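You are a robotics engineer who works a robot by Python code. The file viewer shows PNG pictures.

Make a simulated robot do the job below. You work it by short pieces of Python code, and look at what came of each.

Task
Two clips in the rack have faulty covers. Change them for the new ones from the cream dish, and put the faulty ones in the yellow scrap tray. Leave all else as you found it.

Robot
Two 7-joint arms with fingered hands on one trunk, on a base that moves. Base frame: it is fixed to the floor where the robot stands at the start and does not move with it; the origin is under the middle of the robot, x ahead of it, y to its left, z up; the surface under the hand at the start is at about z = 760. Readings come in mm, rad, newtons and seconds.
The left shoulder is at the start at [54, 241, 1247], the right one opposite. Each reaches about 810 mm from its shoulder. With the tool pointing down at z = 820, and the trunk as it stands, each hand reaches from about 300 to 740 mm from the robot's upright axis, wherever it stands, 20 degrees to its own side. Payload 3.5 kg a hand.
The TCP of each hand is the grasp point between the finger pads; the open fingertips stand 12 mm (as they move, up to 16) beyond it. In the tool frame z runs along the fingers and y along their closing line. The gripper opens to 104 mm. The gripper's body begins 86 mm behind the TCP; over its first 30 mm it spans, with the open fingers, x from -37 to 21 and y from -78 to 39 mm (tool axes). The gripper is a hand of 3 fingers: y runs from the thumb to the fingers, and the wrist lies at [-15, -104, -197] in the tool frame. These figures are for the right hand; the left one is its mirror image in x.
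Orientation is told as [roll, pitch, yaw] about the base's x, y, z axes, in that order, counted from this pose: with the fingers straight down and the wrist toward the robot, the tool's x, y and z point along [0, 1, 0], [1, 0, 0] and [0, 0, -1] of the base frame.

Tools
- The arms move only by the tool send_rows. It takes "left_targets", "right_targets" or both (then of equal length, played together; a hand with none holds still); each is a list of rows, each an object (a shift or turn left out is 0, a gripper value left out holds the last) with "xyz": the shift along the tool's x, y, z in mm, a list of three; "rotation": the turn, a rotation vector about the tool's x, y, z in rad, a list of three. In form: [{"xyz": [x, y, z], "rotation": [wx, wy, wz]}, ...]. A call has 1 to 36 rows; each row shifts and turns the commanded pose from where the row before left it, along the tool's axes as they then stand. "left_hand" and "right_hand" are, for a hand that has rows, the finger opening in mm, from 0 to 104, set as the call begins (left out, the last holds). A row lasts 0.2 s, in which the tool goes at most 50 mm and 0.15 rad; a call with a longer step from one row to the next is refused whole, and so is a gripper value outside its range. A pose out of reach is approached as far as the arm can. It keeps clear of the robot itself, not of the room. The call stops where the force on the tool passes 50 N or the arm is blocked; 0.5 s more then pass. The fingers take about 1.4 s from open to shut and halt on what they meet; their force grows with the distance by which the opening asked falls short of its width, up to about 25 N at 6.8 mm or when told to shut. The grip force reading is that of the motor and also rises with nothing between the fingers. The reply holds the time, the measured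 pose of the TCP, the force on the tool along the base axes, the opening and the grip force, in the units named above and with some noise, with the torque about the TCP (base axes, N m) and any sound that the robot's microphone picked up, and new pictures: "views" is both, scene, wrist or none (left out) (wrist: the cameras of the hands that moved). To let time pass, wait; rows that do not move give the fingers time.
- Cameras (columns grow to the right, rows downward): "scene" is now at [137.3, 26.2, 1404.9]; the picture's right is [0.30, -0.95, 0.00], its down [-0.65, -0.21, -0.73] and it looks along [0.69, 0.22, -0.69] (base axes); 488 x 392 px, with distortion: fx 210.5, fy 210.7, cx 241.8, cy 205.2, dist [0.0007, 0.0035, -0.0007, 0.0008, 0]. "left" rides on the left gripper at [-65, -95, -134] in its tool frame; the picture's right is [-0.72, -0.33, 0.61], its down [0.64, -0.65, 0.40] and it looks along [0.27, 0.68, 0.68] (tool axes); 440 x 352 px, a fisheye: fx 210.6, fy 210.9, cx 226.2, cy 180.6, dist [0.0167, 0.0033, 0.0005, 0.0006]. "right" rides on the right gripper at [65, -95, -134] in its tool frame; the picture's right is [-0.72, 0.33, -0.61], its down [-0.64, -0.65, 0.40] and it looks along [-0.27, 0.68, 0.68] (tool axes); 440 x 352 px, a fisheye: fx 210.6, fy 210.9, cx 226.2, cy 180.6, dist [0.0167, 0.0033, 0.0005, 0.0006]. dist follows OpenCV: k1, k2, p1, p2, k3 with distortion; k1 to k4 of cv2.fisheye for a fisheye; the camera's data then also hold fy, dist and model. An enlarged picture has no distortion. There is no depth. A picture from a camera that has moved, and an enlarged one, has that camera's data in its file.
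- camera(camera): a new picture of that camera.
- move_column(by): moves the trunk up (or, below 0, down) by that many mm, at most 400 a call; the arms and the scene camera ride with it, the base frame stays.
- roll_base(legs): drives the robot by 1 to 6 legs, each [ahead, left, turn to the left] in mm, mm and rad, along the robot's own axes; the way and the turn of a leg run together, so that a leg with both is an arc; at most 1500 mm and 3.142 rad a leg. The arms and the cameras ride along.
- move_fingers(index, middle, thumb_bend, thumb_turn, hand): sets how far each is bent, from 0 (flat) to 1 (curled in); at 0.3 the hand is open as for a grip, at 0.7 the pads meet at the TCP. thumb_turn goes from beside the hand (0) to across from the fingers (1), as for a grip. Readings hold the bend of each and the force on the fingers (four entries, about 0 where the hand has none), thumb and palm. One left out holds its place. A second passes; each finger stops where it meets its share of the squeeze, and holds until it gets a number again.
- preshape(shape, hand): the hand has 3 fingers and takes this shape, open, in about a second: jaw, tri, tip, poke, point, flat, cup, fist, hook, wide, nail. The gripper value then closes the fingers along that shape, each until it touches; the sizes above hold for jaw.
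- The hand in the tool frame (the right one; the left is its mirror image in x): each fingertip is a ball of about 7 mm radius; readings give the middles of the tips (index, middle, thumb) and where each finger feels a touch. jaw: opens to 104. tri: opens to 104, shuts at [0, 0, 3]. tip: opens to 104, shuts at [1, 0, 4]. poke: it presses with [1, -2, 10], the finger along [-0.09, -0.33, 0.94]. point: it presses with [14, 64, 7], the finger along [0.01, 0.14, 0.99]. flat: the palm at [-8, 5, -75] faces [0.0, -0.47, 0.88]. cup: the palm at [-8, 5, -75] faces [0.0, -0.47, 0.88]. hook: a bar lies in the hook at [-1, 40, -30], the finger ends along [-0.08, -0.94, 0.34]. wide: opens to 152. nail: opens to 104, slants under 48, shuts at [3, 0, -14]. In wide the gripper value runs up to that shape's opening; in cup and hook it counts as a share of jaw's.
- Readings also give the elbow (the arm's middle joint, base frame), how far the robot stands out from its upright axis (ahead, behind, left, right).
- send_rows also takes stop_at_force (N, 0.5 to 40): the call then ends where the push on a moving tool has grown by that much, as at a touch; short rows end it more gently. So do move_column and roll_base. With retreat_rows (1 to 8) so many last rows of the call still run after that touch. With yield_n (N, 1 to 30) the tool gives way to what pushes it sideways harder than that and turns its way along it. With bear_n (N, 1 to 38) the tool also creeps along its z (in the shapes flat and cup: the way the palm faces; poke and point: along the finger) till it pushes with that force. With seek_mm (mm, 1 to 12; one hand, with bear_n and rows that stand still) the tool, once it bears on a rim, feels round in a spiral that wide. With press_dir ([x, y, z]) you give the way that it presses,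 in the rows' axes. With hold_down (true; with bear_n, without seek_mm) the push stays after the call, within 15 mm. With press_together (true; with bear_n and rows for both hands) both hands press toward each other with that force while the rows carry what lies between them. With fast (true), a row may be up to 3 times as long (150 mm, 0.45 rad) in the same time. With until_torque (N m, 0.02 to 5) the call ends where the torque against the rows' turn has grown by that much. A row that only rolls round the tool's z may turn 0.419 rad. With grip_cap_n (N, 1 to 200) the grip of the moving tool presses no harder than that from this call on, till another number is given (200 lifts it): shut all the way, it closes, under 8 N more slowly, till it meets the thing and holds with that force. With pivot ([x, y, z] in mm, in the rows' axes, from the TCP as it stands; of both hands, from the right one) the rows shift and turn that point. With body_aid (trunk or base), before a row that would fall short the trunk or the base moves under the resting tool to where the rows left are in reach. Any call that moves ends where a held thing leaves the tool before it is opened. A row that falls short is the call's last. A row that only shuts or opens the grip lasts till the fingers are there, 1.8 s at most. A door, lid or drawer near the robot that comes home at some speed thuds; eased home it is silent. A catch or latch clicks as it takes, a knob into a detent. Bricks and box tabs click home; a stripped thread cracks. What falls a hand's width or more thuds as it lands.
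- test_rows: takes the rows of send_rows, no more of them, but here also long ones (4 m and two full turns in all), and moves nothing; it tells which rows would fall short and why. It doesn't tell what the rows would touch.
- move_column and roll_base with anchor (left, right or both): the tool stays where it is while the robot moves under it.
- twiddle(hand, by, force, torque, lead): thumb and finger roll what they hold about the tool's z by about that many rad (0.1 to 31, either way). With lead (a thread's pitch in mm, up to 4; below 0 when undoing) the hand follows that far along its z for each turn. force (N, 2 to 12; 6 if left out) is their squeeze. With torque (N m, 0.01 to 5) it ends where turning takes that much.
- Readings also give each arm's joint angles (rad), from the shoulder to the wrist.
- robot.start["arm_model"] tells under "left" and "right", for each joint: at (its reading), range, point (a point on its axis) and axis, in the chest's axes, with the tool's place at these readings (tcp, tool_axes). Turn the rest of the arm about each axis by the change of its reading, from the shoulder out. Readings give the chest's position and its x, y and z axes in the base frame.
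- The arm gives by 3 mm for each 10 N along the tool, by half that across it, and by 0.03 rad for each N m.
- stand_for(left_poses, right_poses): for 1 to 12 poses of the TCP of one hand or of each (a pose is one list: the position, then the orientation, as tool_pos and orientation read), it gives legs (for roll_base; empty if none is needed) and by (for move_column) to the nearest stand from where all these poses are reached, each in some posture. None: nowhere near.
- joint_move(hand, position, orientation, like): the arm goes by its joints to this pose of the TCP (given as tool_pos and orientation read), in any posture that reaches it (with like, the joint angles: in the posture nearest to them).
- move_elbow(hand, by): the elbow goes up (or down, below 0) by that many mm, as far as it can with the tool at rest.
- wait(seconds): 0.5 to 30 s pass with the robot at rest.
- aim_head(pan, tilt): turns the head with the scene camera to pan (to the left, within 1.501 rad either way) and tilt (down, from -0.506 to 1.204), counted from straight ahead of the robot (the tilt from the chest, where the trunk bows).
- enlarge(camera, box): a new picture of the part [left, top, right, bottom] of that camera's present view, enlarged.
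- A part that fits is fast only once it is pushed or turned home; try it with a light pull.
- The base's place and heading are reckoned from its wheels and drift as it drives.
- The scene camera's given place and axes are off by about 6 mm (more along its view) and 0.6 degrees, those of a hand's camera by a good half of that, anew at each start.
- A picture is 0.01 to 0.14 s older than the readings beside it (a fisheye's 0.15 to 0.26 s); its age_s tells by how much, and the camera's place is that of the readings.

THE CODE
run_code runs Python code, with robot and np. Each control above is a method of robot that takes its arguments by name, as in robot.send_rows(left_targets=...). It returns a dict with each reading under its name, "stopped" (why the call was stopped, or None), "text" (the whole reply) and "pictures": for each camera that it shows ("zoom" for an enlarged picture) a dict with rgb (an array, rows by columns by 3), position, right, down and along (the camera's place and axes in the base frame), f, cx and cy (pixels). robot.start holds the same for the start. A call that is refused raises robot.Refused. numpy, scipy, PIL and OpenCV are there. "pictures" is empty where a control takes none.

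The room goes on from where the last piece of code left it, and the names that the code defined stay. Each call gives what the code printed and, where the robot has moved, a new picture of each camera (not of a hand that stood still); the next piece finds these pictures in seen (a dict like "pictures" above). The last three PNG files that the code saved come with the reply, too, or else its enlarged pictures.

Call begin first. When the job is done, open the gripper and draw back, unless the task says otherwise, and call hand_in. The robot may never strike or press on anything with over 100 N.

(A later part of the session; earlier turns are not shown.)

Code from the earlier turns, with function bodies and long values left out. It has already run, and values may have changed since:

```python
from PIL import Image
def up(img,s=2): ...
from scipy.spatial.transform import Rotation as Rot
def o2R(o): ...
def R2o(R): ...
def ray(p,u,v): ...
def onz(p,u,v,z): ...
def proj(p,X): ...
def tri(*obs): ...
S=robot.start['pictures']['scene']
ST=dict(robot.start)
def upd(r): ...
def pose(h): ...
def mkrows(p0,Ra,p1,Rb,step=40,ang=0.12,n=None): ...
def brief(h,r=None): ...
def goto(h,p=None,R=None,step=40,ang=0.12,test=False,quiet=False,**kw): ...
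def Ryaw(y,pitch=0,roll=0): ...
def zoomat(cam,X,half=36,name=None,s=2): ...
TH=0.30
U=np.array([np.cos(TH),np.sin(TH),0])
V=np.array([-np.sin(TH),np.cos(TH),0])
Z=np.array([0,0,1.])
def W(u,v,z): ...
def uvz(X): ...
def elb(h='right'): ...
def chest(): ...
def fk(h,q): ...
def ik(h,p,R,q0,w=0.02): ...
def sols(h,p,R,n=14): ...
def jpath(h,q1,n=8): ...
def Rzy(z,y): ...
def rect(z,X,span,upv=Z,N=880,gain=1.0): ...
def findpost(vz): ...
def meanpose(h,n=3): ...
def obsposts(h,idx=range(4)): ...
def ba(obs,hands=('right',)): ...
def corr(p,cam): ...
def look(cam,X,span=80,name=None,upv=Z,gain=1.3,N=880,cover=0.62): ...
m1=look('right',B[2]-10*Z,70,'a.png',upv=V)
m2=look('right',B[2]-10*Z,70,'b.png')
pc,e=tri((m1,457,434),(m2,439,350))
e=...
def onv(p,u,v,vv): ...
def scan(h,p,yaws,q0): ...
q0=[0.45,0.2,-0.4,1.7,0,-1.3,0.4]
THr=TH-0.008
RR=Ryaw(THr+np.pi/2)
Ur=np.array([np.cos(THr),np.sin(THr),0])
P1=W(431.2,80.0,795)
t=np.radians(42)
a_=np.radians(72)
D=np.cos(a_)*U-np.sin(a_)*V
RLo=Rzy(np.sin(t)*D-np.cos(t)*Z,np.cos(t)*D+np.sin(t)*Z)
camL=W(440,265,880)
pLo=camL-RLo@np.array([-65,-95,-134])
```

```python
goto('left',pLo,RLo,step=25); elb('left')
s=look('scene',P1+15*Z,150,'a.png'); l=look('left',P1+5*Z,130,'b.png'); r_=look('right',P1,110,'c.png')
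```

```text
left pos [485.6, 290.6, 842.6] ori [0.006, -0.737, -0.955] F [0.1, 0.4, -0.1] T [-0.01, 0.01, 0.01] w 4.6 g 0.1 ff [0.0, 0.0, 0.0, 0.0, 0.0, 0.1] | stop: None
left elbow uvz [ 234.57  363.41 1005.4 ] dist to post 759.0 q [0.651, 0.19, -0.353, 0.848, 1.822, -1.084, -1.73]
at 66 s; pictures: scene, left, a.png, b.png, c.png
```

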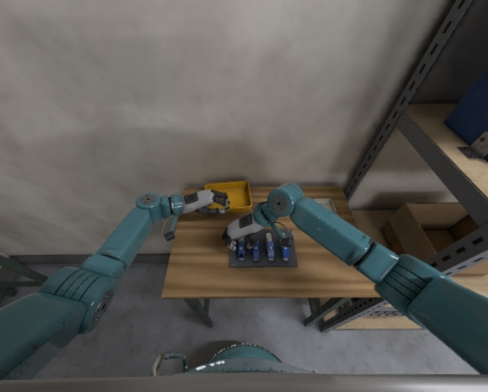

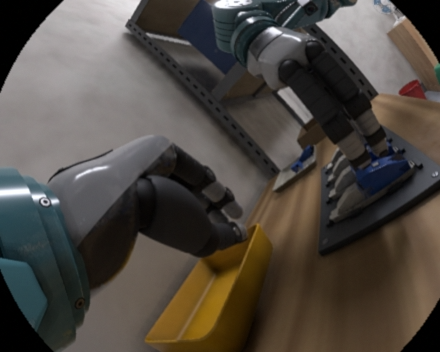

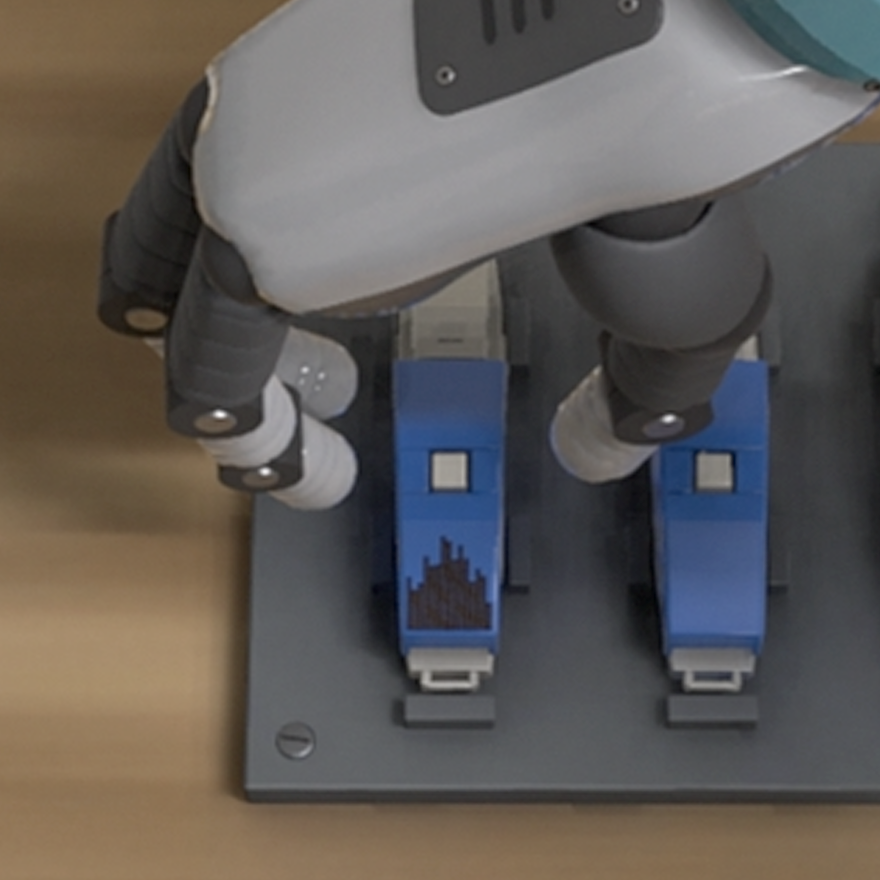

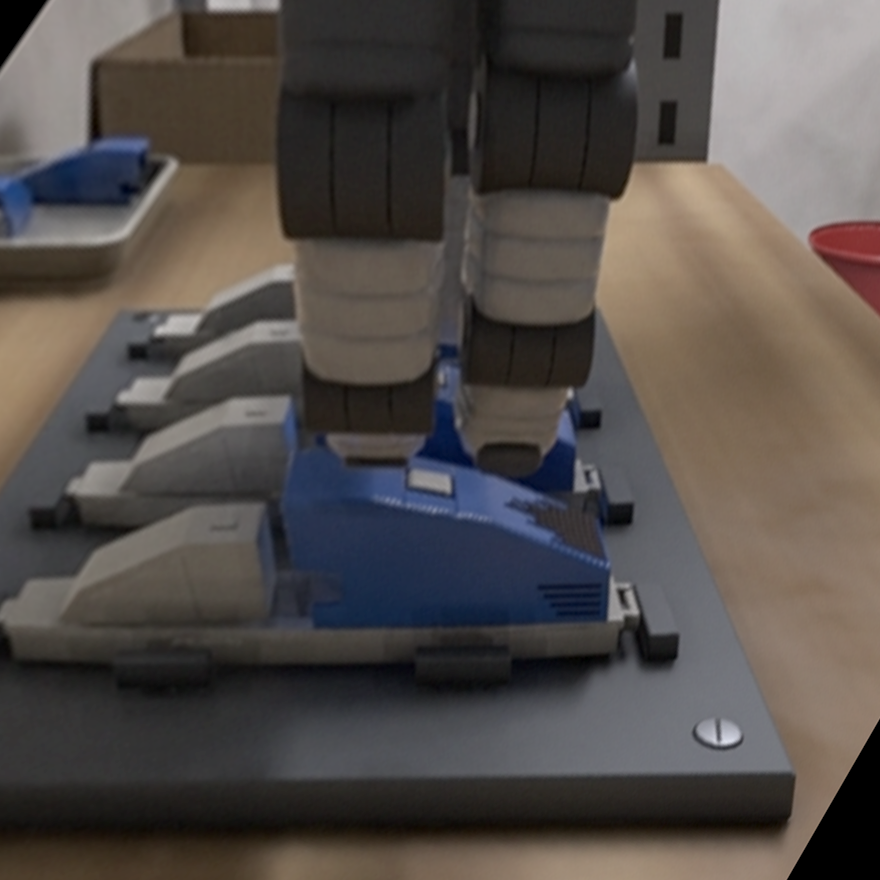

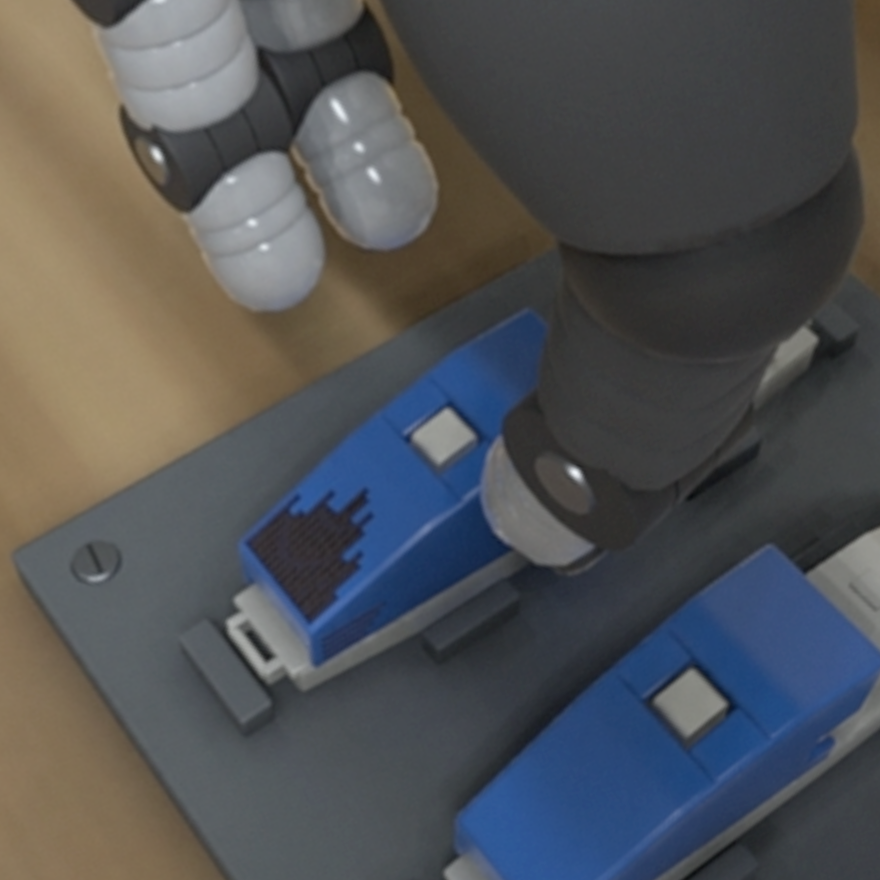

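```python
s=look('scene',W(630,130,790),260,'a.png')
r=robot.enlarge(camera='scene',box=[170,165,270,245]); ztr=r['pictures']['zoom']; up(ztr['rgb']).save('b.png')
up(seen['left']['rgb']).save('c.png')
print(ST['left_finger forces'],ST['left_wrist_force'],uvz(ST['left_tool_pos']))
```

```text
[0.0, 0.0, 0.0, 0.0, 0.0, 0.1] [0.1, 0.4, -0.1] [549.79 134.12 842.6 ]
at 66 s; pictures: a.png, b.png, c.png
```

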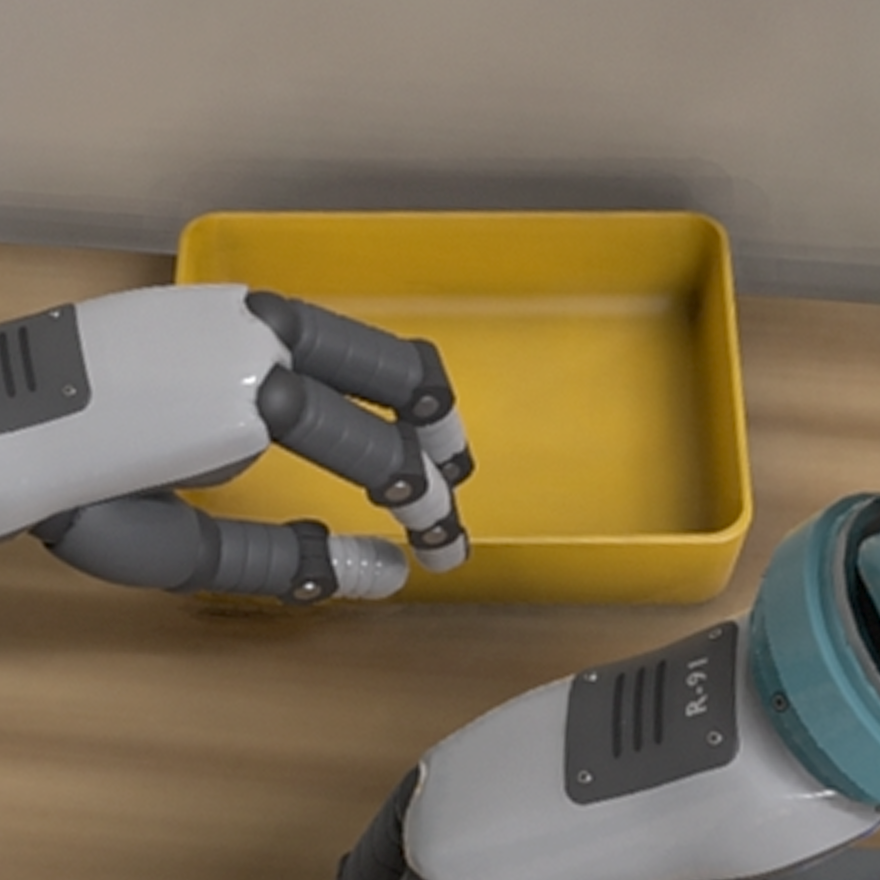

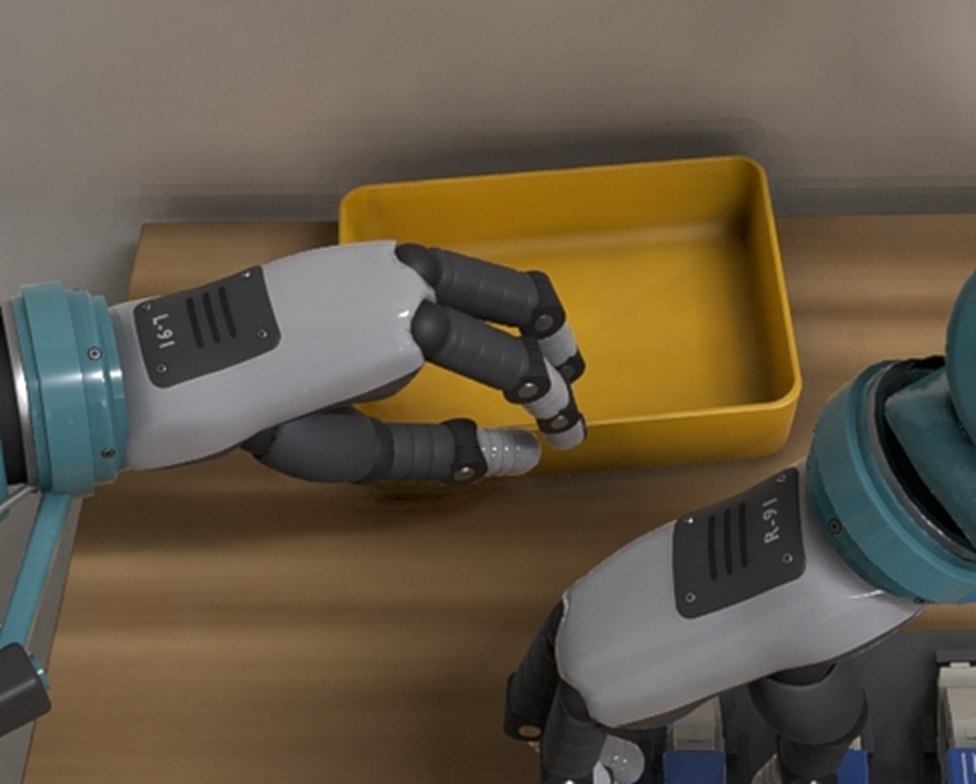

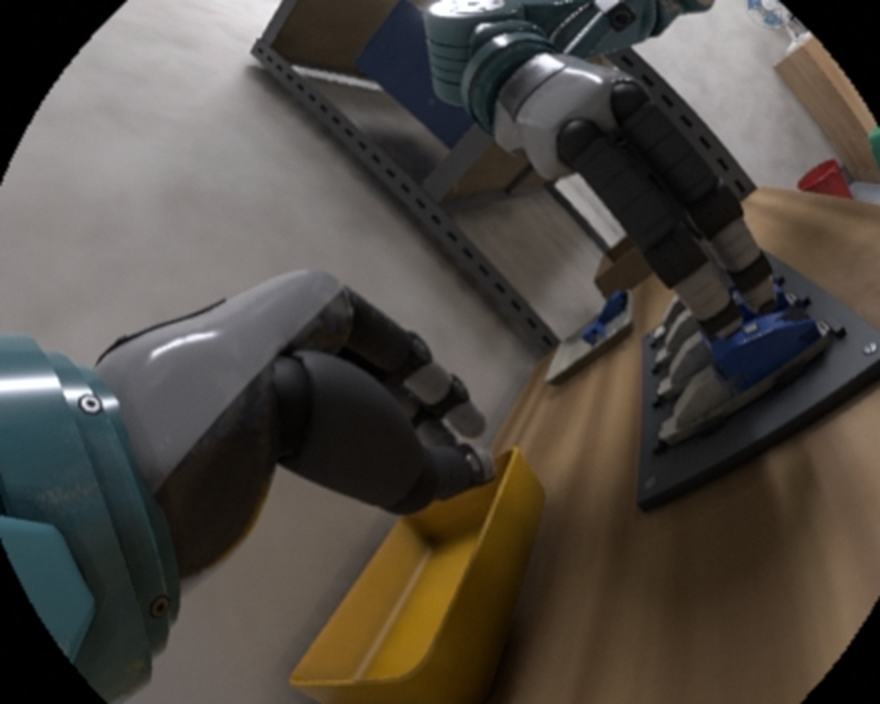

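```python
p,R=pose('left')
goto('left',p+20*Z-8*U,R,step=8)
goto('left',p+90*Z-30*U+30*V,R,step=30)
goto('left',W(470,300,950),Ryaw(TH-0.5))
goto('right',P1+70*Z-100*V,RR)
r=robot.enlarge(camera='scene',box=[170,165,270,245]); ztr=r['pictures']['zoom']; up(ztr['rgb']).save('b.png')
# the earliest pictures of the tray
R_0=robot.start['pictures']['right'];L_0=robot.start['pictures']['left']
Image.fromarray(R_0['rgb'][60:190,0:130]).resize((910,910),Image.LANCZOS).save('a.png')
Image.fromarray(L_0['rgb'][60:190,190:320]).resize((910,910),Image.LANCZOS).save('c.png')
```

```text
left pos [479.9, 287.0, 863.1] ori [0.004, -0.732, -0.954] F [0.0, 0.0, 0.2] T [0.05, -0.02, -0.03] w 4.6 g 0.1 ff [0.1, 0.1, 0.0, 0.0, 0.1, 0.0] | stop: None
left pos [447.6, 311.6, 933.3] ori [0.006, -0.737, -0.959] F [0.0, 0.8, 0.0] T [0.0, 0.0, 0.02] w 4.6 g 0.1 ff [0.0, 0.0, 0.1, 0.0, 0.0, 0.0] | stop: None
left pos [361.0, 426.2, 948.9] ori [-0.004, -0.003, -0.202] F [0.1, -0.8, -0.8] T [-0.01, -0.02, -0.02] w 4.6 g 0.1 ff [0.0, 0.0, 0.0, 0.1, 0.0, 0.0] | stop: None
right pos [417.1, 107.1, 867.1] ori [-0.001, 0.001, 1.862] F [-0.2, -0.5, 0.0] T [-0.01, 0.04, -0.02] w 32.6 g 0.1 ff [0.1, 0.0, 0.0, 0.0, 0.1, 0.1] | stop: None
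at 71 s; pictures: scene, right, left, b.png, a.png, c.png
```

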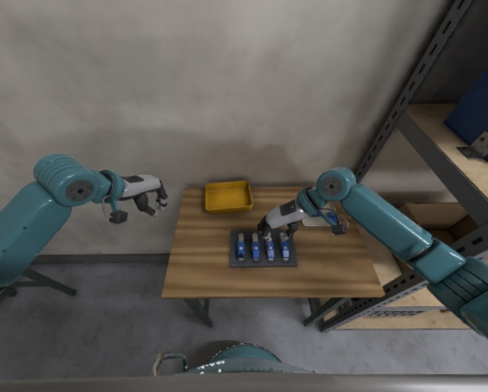

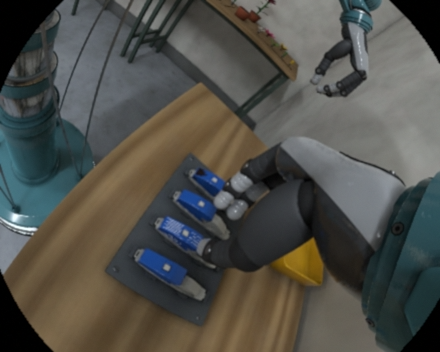

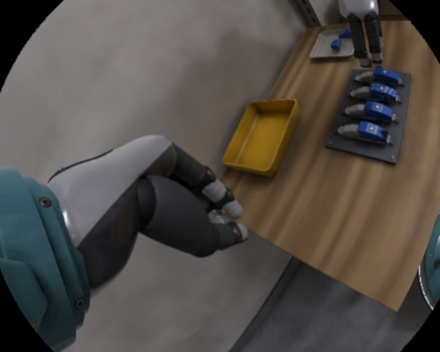

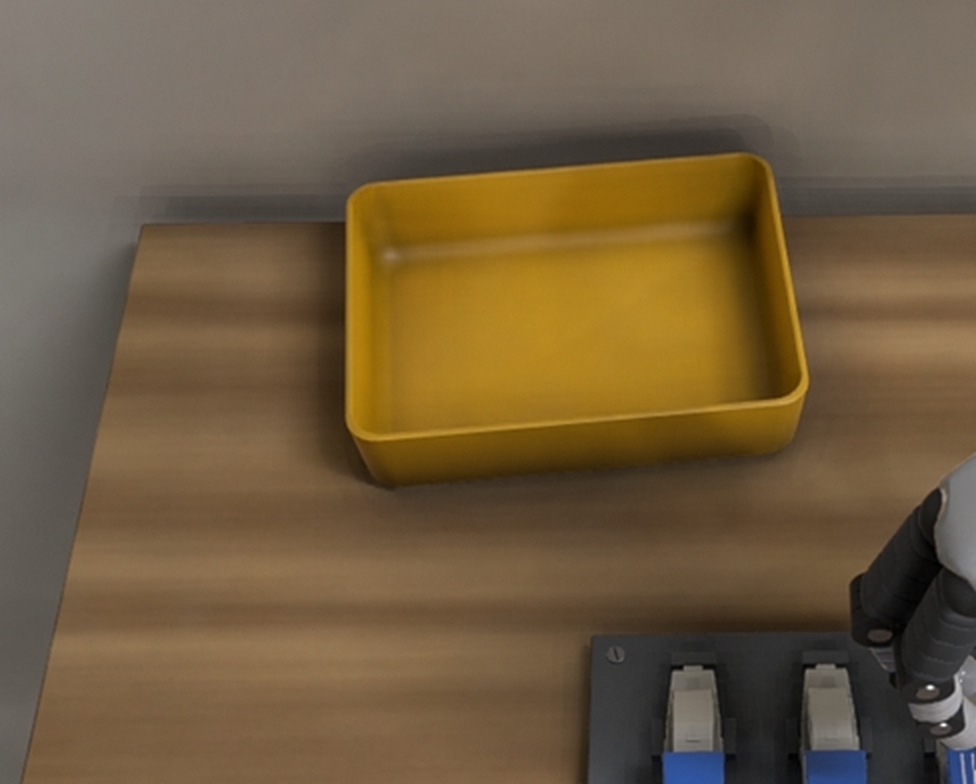

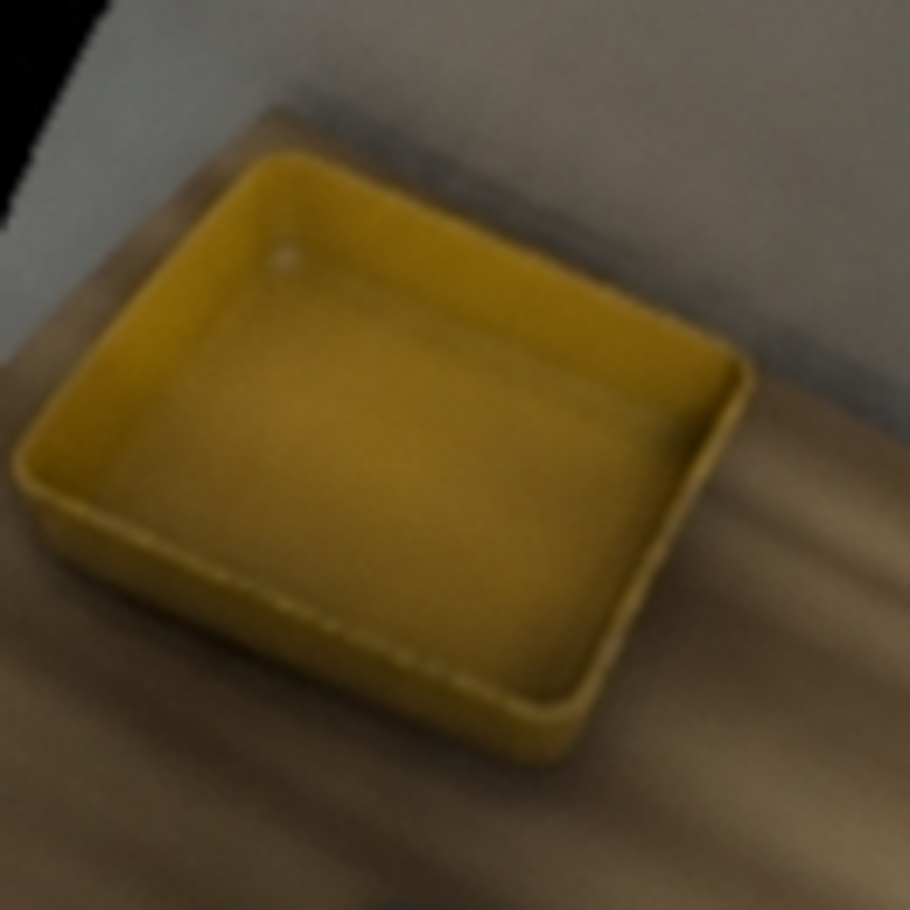

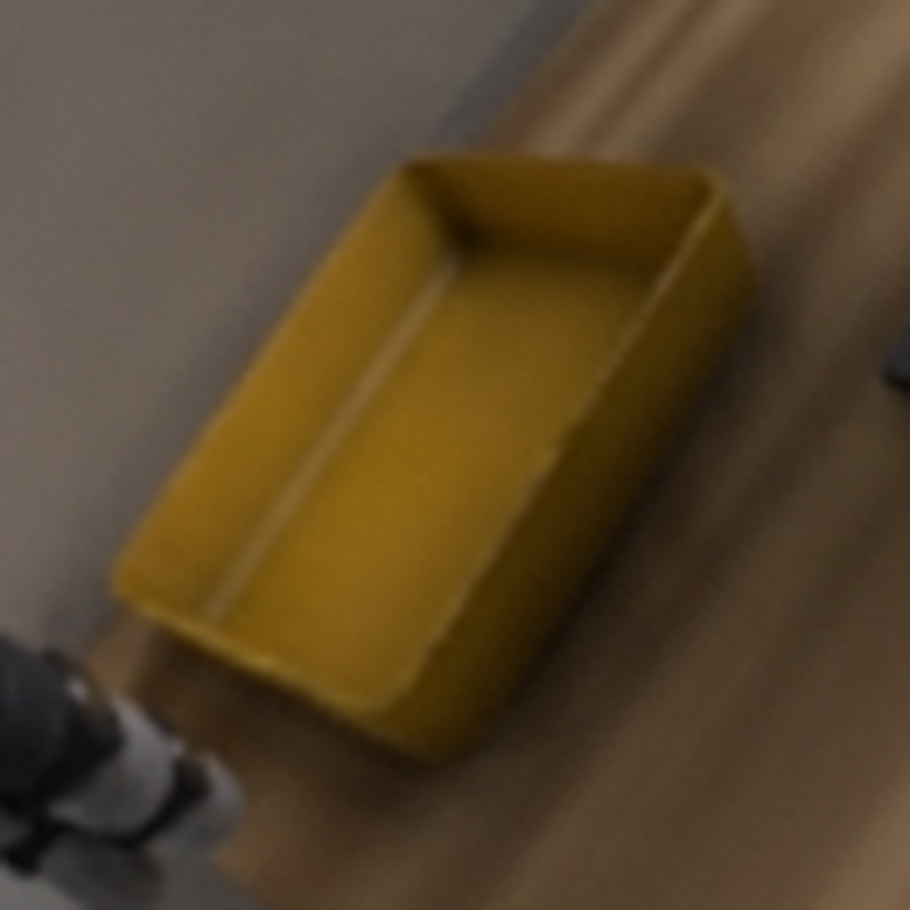

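```python
def r0(u,v): return (R_0,u/7-0.43,60+v/7-0.43)
def l0(u,v): return (L_0,190+u/7-0.43,60+v/7-0.43)
T0={}
for n,(p1,p2) in dict(FL=((280,153),(115,585)),FR=((750,368),(410,162)),NR=((565,712),(715,178)),NL=((17,472),(380,712))).items():
    X,e=tri(r0(*p1),l0(*p2)); T0[n]=X; print(n,uvz(X),e)
zr=np.mean([X[2] for X in T0.values()]);print(zr)
T1={}
for n,(u,v) in dict(FL=(353,189),FR=(766,158),NR=(802,394),NL=(354,434)).items():
    T1[n]=onz(ztr,u/2,v/2,zr); print(n,uvz(T1[n]),uvz(T1[n]-T0[n]))
print('scene bias on rack screw FL',uvz(onz(ztr,616/2,654/2,770)))
print('start scene', [uvz(onz(S,*uv,zr)) for uv in [(168,224),(212,223),(212,249),(163,252)]])
```

```text
FL [673.99 269.33 795.72] [1.05, 1.05]
FR [686.92 106.92 795.27] [1.73, 1.73]
NR [565.76  97.67 796.94] [2.2, 2.2]
NL [551.79 259.75 795.21] [1.86, 1.86]
795.7860491073892
FL [708.18 214.23 795.79] [ 34.19 -55.1    0.07]
FR [724.49  47.82 795.79] [ 37.58 -59.1    0.51]
NR [602.06  37.76 795.79] [ 36.3  -59.9   -1.15]
NL [584.61 201.77 795.79] [ 32.83 -57.97   0.57]
scene bias on rack screw FL [506.61 105.66 770.  ]
start scene [array([678.53, 273.03, 795.79]), array([684.94, 103.73, 795.79]), array([564.64,  90.53, 795.79]), array([551.16, 256.73, 795.79])]
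at 71 s; pictures: none, as the robot has not moved
```

```python
TRAY0=np.mean(list(T0.values()),0);TRAY1=np.mean(list(T1.values()),0);print(uvz(TRAY0),uvz(TRAY1))
goto('right',P1-2*Ur+35*Z,RR,right_hand=30)
pLo2=pLo+25*Z-25*U+10*V
goto('left',pLo2+40*Z,RLo,quiet=True);goto('left',pLo2,RLo,step=20)
def fine(h,p,R,n=2,tol=0.5,**kw):
    for i in range(n):
        p0,Ra=pose(h)
        if i and np.linalg.norm(p-p0)<tol and np.linalg.norm(Rot.from_matrix(Ra.T@R).as_rotvec())<0.005: break
        goto(h,p,R,step=15,quiet=True,**kw)
    p0,Ra=pose(h); print(h,'err uvz',uvz(p0-p),'rot mrad',1000*uvz(Rot.from_matrix(Ra@R.T).as_rotvec()))
fine('right',P1-2*Ur+14*Z,RR,n=3)
s=look('scene',P1,110,'a.png'); l=look('left',P1,110,'b.png'); r_=look('right',P1,90,'c.png')
```

```text
[619.61 183.41 795.79] [654.84 125.39 795.79]
right pos [387.7, 201.6, 828.7] ori [0.003, 0.003, 1.861] F [-0.6, 0.5, -0.3] T [0.06, -0.03, -0.01] w 30.5 g 0.1 ff [0.0, 0.0, 0.0, 0.0, 0.0, 0.1] | stop: None
left pos [459.3, 291.4, 870.7] ori [-0.004, -0.732, -0.955] F [-0.5, 0.0, 1.0] T [-0.01, 0.0, -0.02] w 4.6 g 0.1 ff [0.0, 0.0, 0.1, 0.0, 0.0, 0.0] | stop: None
right err uvz [-0.66 -0.51 -0.9 ] rot mrad [-0.01 -2.    4.2 ]
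at 78 s; pictures: scene, right, left, a.png, b.png, c.png
```

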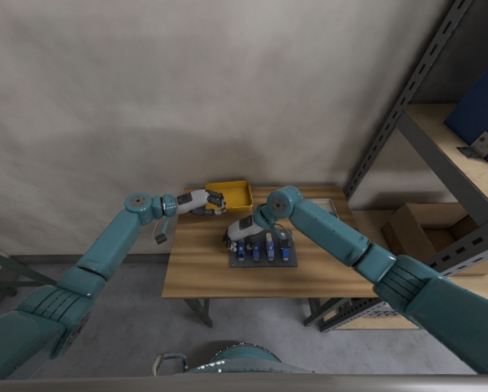

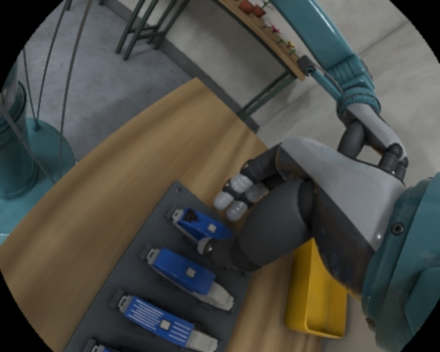

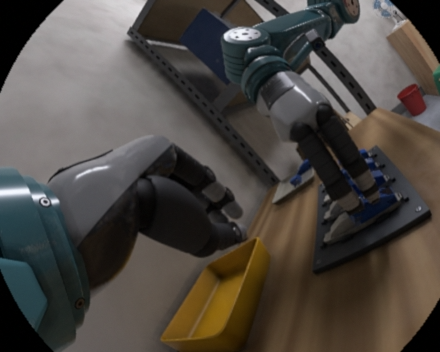

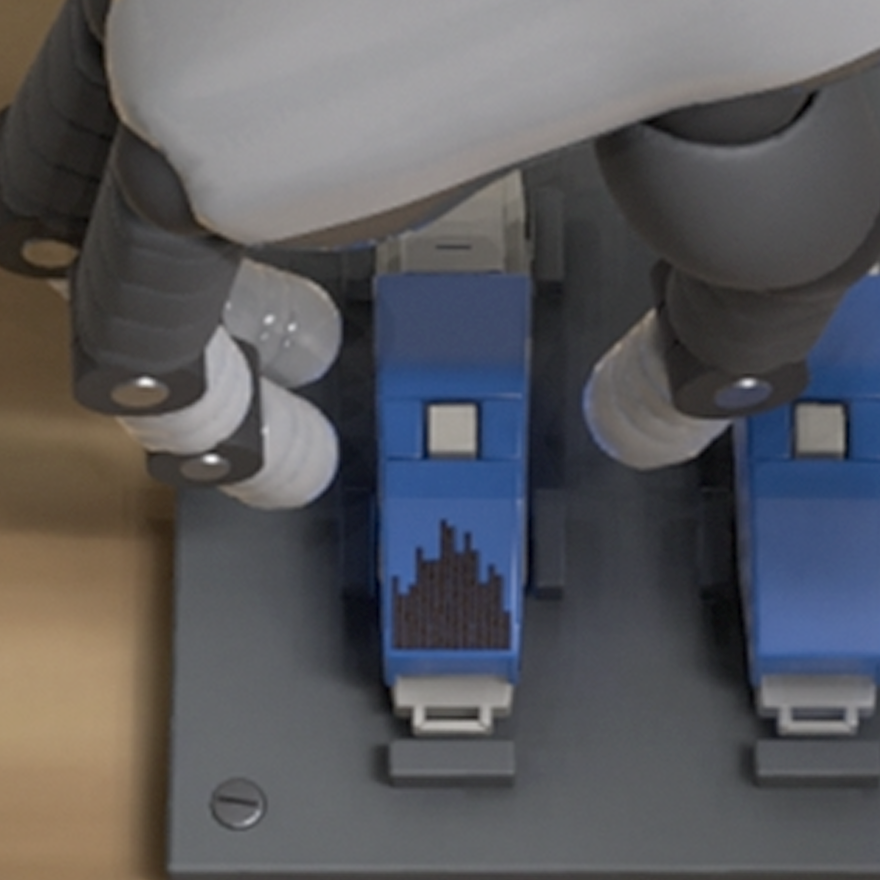

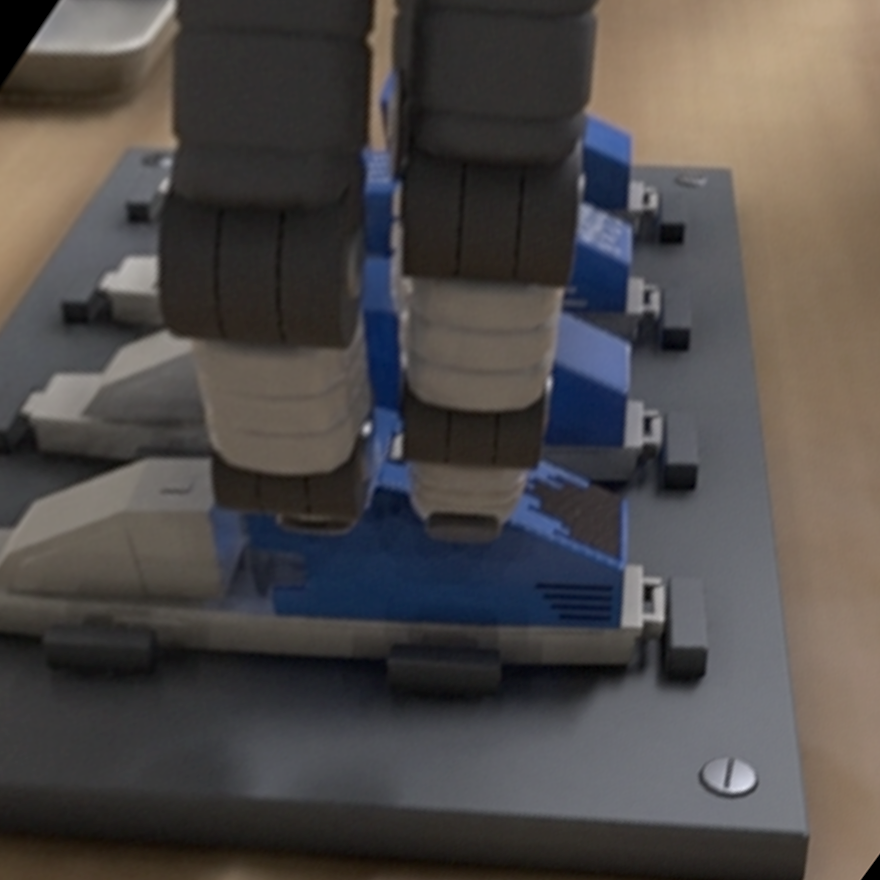

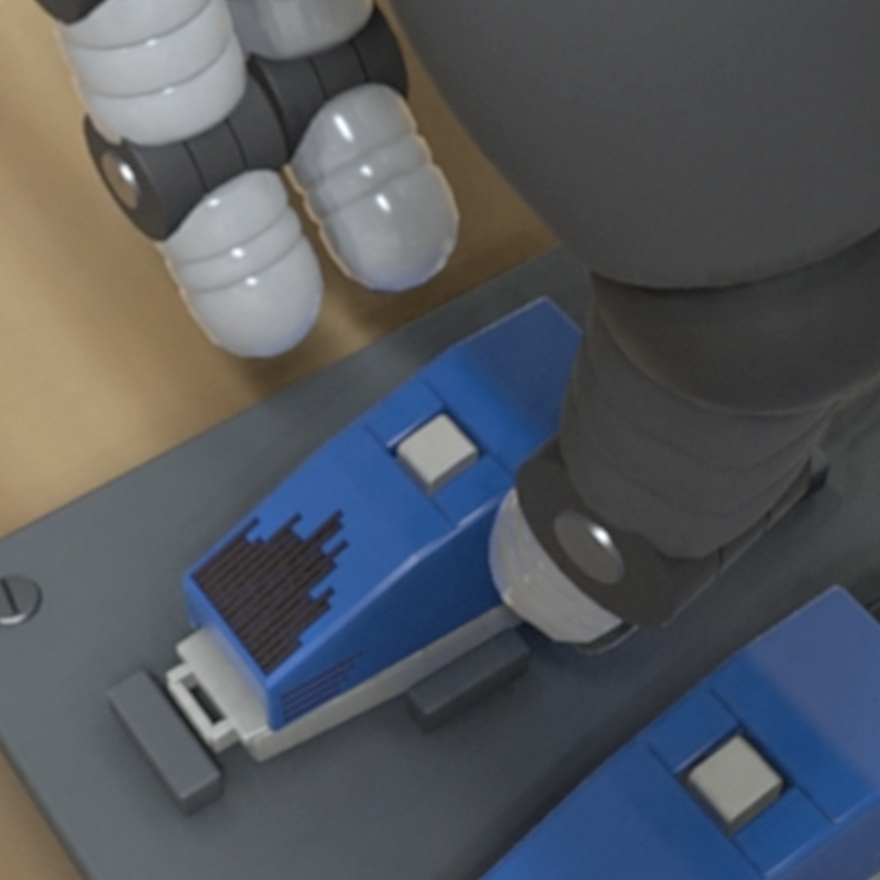

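```python
def step(h,d,rot=None,n=1,pr=True,**kw):
    """shift by world vector d (and world rotvec rot) in n rows, relative to the commanded pose"""
    p0,Ra=pose(h)
    Rb=Ra if rot is None else Rot.from_rotvec(rot).as_matrix()@Ra
    rows=mkrows(p0,Ra,p0+np.array(d,float),Rb,n=n)
    r=upd(robot.send_rows(**{h+'_targets':rows},**kw))
    if pr: st(h,r)
    return r
def st(h,r=None):
    p,R=pose(h)
    print(h,'uvz',uvz(p),'rpy',np.round(np.array(ST[h+'_orientation'])-[0,0,TH],3).tolist(),'Fuvz',uvz(ST[h+'_wrist_force']),'T',uvz(ST[h+'_torque']),'w',ST[h+'_width'],'g',ST[h+'_grip_force'],'ff',ST[h+'_finger forces'],'stop',ST['stopped'])
    if r is not None:
        for k in r:
            if 'sound' in k or 'touch' in k or 'heard' in k: print('   ',k,r[k])
step('right',0.6*U+1.0*V,n=4,right_hand=26)
for i in range(4):
    r=step('right',-4*Z,n=2,stop_at_force=2.5)
    if r['stopped'] or max(ST['right_finger forces'])>0.5: break
print(r['text'])
s=look('scene',P1,110,'a.png'); l=look('left',P1,110,'b.png'); r_=look('right',P1,90,'c.png')
```

```text
right uvz [430.78  82.37 807.7 ] rpy [0.0, 0.0, 1.567] Fuvz [0.21 0.67 0.2 ] T [0.01 0.02 0.01] w 23.8 g 0.1 ff [0.1, 0.0, 0.0, 0.1, 0.0, 0.1] stop None
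right uvz [430.49  81.42 803.8 ] rpy [0.0, 0.0, 1.567] Fuvz [0.32 0.01 0.4 ] T [-0.01  0.01  0.  ] w 23.8 g 0.0 ff [0.1, 0.0, 0.0, 0.1, 0.0, 0.0] stop None
right uvz [430.35  80.31 800.6 ] rpy [0.0, 0.0, 1.567] Fuvz [-0.04  0.22 -0.9 ] T [-0.03 -0.02  0.02] w 23.8 g 0.1 ff [0.1, 0.0, 0.0, 0.0, 0.0, 0.0] stop None
right uvz [431.08  81.65 796.7 ] rpy [0.0, 0.0, 1.567] Fuvz [-0.07  0.44 -0.9 ] T [ 0.01 -0.01 -0.03] w 23.8 g 0.1 ff [0.0, 0.0, 0.0, 0.0, 0.0, 0.0] stop None
right uvz [430.84  81.2  792.1 ] rpy [0.0, 0.0, 1.567] Fuvz [-0.89  0.17 -0.3 ] T [ 0.03 -0.01  0.  ] w 23.8 g 0.0 ff [0.0, 0.1, 0.0, 0.1, 0.0, 0.0] stop None
time_s: 82.2
left_tool_pos: [459.3, 291.4, 870.8]
left_orientation: [-0.004, -0.73, -0.953]
left_wrist_force: [-0.8, 0.6, -0.1]
left_torque: [0.0, -0.03, 0.02]
left_width: 4.6
left_grip_force: 0.0
left_shape: jaw
left_bend: [0.68, 0.68, 0.68, 1.0]
left_finger forces: [0.0, 0.0, 0.0, 0.0, 0.0, 0.0]
left_fingertips: [[-5.7, 8.8, 4.3], [11.6, 9.1, 3.9], [0.1, -9.9, 3.1]]
left_joint angles: [0.546, 0.312, -0.417, 1.152, 1.841, -1.012, -1.55]
left_elbow: [78.3, 444.2, 998.9]
right_tool_pos: [387.6, 204.9, 792.1]
right_orientation: [0.0, 0.0, 1.867]
right_wrist_force: [-0.9, -0.1, -0.3]
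right_torque: [0.03, 0.0, 0.0]
right_width: 23.8
right_grip_force: 0.0
right_shape: jaw
right_bend: [0.6, 0.61, 0.61, 1.0]
right_finger forces: [0.0, 0.1, 0.0, 0.1, 0.0, 0.0]
right_fingertips: [[5.3, 20.3, 4.2], [-10.6, 20.8, 4.4], [0.0, -21.3, 3.0]]
right_joint angles: [0.703, 0.22, -0.925, 1.337, 1.086, -1.14, -0.895]
right_elbow: [284.7, -127.6, 1009.7]
right joints allow a turn about the tool's z of: [1.571, -1.047]
trunk travel left (down, up): [-343.0, 411.0]
robot x, y, heading: [-22.4, 77.0, 0.293]
stands out: [554.0, 240.0, 390.0, 360.0]
chest position: [7.5, 85.6, 1248.1]
chest axes: [[0.9534, 0.286, -0.0956], [-0.2873, 0.9578, 0.0], [0.0916, 0.0275, 0.9954]]
head pan, tilt: [0.002, 0.902]
at 82 s; pictures: scene, right, a.png, b.png, c.png
```

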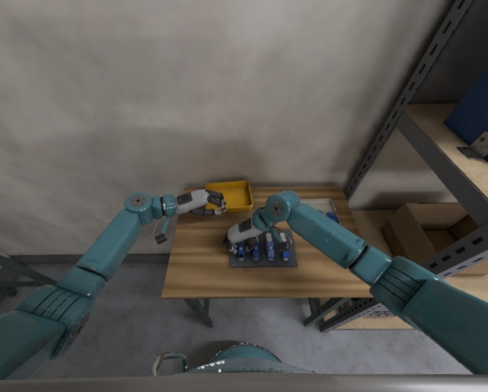

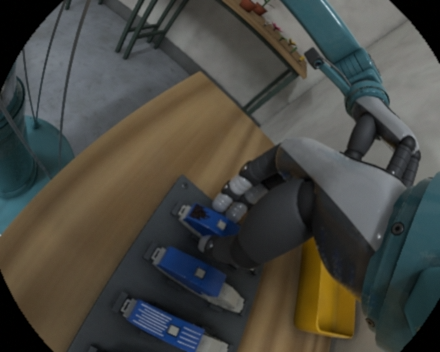

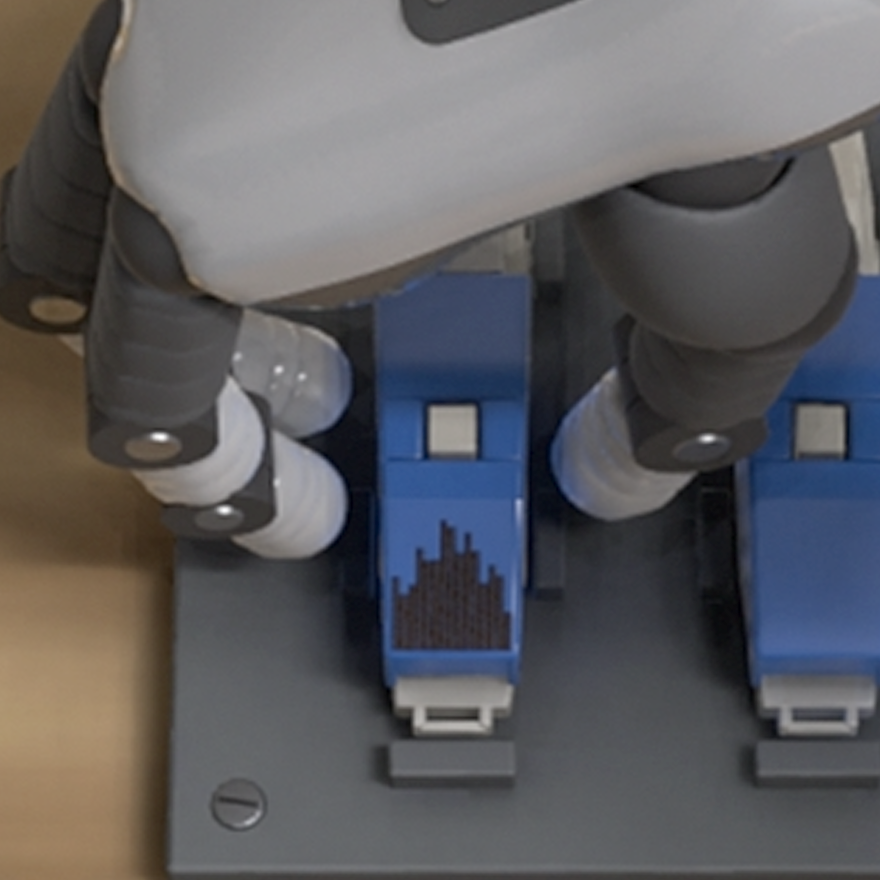

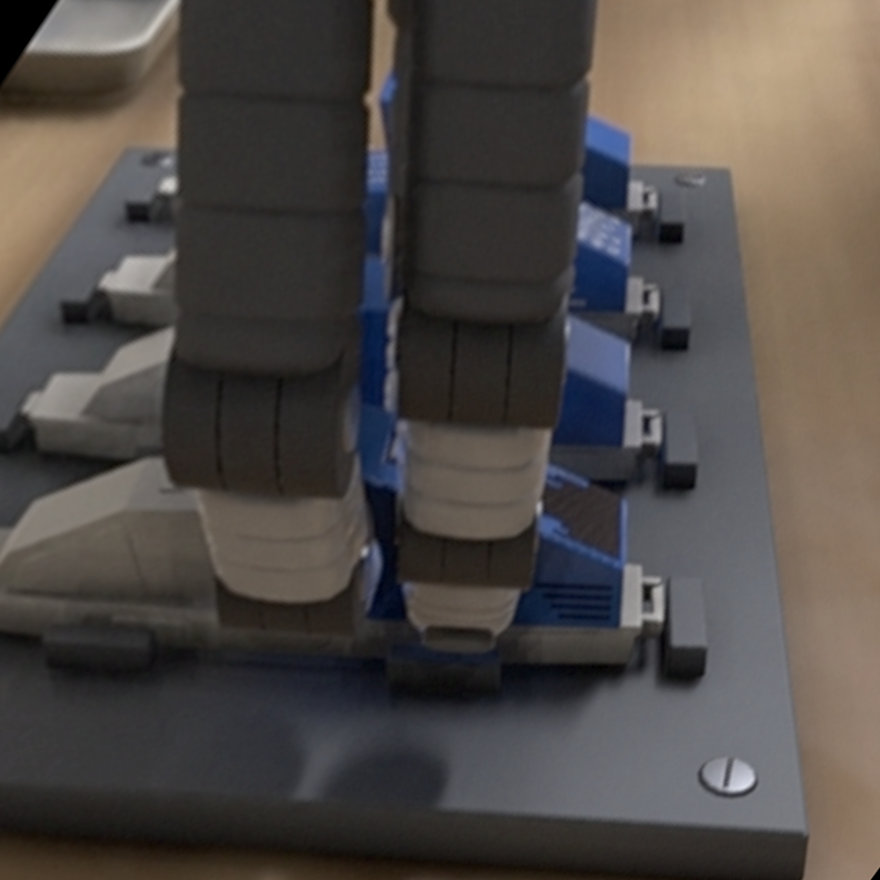

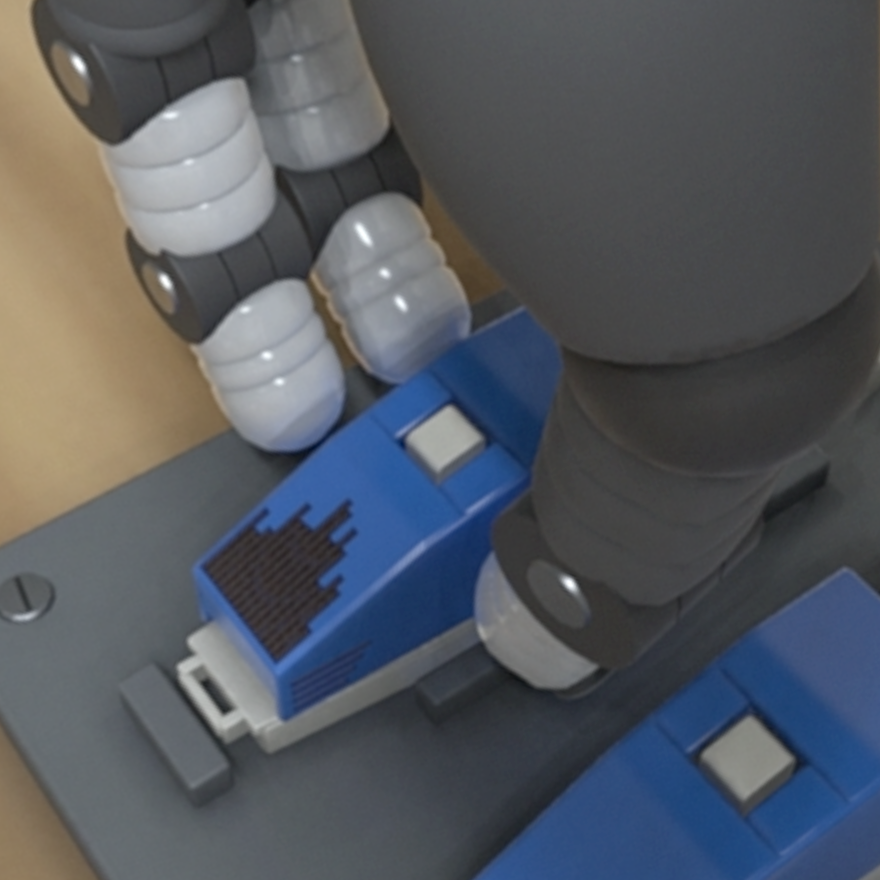

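```python
step('right',-3*Z-0.3*V,n=2,stop_at_force=2.5)
r=step('right',[0,0,0],n=8,right_hand=0,grip_cap_n=15); print(ST['right_fingertips'])
G1p,G1R=meanpose('right'); print(uvz(G1p),R2o(G1R))
g1_r=look('right',P1,70,'c.png'); g1_s=look('scene',P1,70)
for i in range(3):
    r=step('right',1.2*Z,n=2,stop_at_force=12)
    if r['stopped']: break
print([l for l in r['text'].split('\n') if not l.startswith(('left_','right_'))])
l=look('left',P1-10*Z+15*U,120,'a.png'); r_=look('right',P1,70,'b.png')
```

```text
right uvz [429.69  80.2  789.2 ] rpy [0.0, 0.0, 1.567] Fuvz [-0.51  0.37  0.5 ] T [-0.01 -0.05  0.  ] w 23.8 g 0.1 ff [0.1, 0.0, 0.1, 0.0, 0.1, 0.1] stop None
right uvz [429.72  80.29 789.3 ] rpy [0.0, 0.0, 1.567] Fuvz [-0.63 -0.01  0.3 ] T [0.02 0.02 0.  ] w 13.0 g 15.2 ff [9.5, 4.6, 0.0, 0.1, 13.9, 0.0] stop None
    right_touch [[6.0, 9.4, 3.2], [-11.1, 8.9, 4.2], [-0.2, -9.5, 2.7]]
[[6.0, 13.1, 3.9], [-11.0, 14.1, 4.3], [-0.6, -14.7, 2.4]]
[429.72  80.29 789.3 ] [0.   0.   1.87]
right uvz [430.22  80.56 790.8 ] rpy [-0.002, 0.0, 1.567] Fuvz [-0.04  0.22 -0.6 ] T [-0.01  0.01  0.  ] w 13.0 g 15.5 ff [9.4, 4.7, 0.1, 0.0, 14.0, 0.0] stop None
    right_touch [[5.6, 9.7, 4.3], [-11.4, 9.3, 3.9], [1.0, -9.0, 2.9]]
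right uvz [430.33  81.26 792.  ] rpy [0.0, 0.0, 1.567] Fuvz [ 0.1  -0.03  0.1 ] T [-0.02 -0.04 -0.01] w 13.0 g 15.0 ff [9.3, 4.6, 0.1, 0.0, 13.9, 0.1] stop None
    right_touch [[5.7, 9.4, 3.8], [-10.4, 8.1, 4.1], [0.1, -9.2, 3.2]]
right uvz [429.27  82.21 792.2 ] rpy [-0.002, 0.0, 1.567] Fuvz [ 0.51 -0.37  0.2 ] T [-0.01  0.01  0.04] w 13.0 g 14.9 ff [9.4, 4.5, 0.0, 0.0, 13.9, 0.0] stop None
    right_touch [[5.7, 8.7, 4.2], [-10.8, 8.8, 3.8], [0.4, -8.7, 3.0]]
['time_s: 89.0', "right joints allow a turn about the tool's z of: [1.571, -1.047]", 'trunk travel left (down, up): [-343.0, 411.0]', 'robot x, y, heading: [-22.4, 77.0, 0.293]', 'stands out: [554.0, 240.0, 390.0, 360.0]', 'chest position: [7.5, 85.5, 1248.1]', 'chest axes: [[0.9534, 0.286, -0.0956], [-0.2873, 0.9578, 0.0], [0.0916, 0.0275, 0.9954]]', 'head pan, tilt: [0.002, 0.902]']
at 89 s; pictures: scene, right, c.png, a.png, b.png
```

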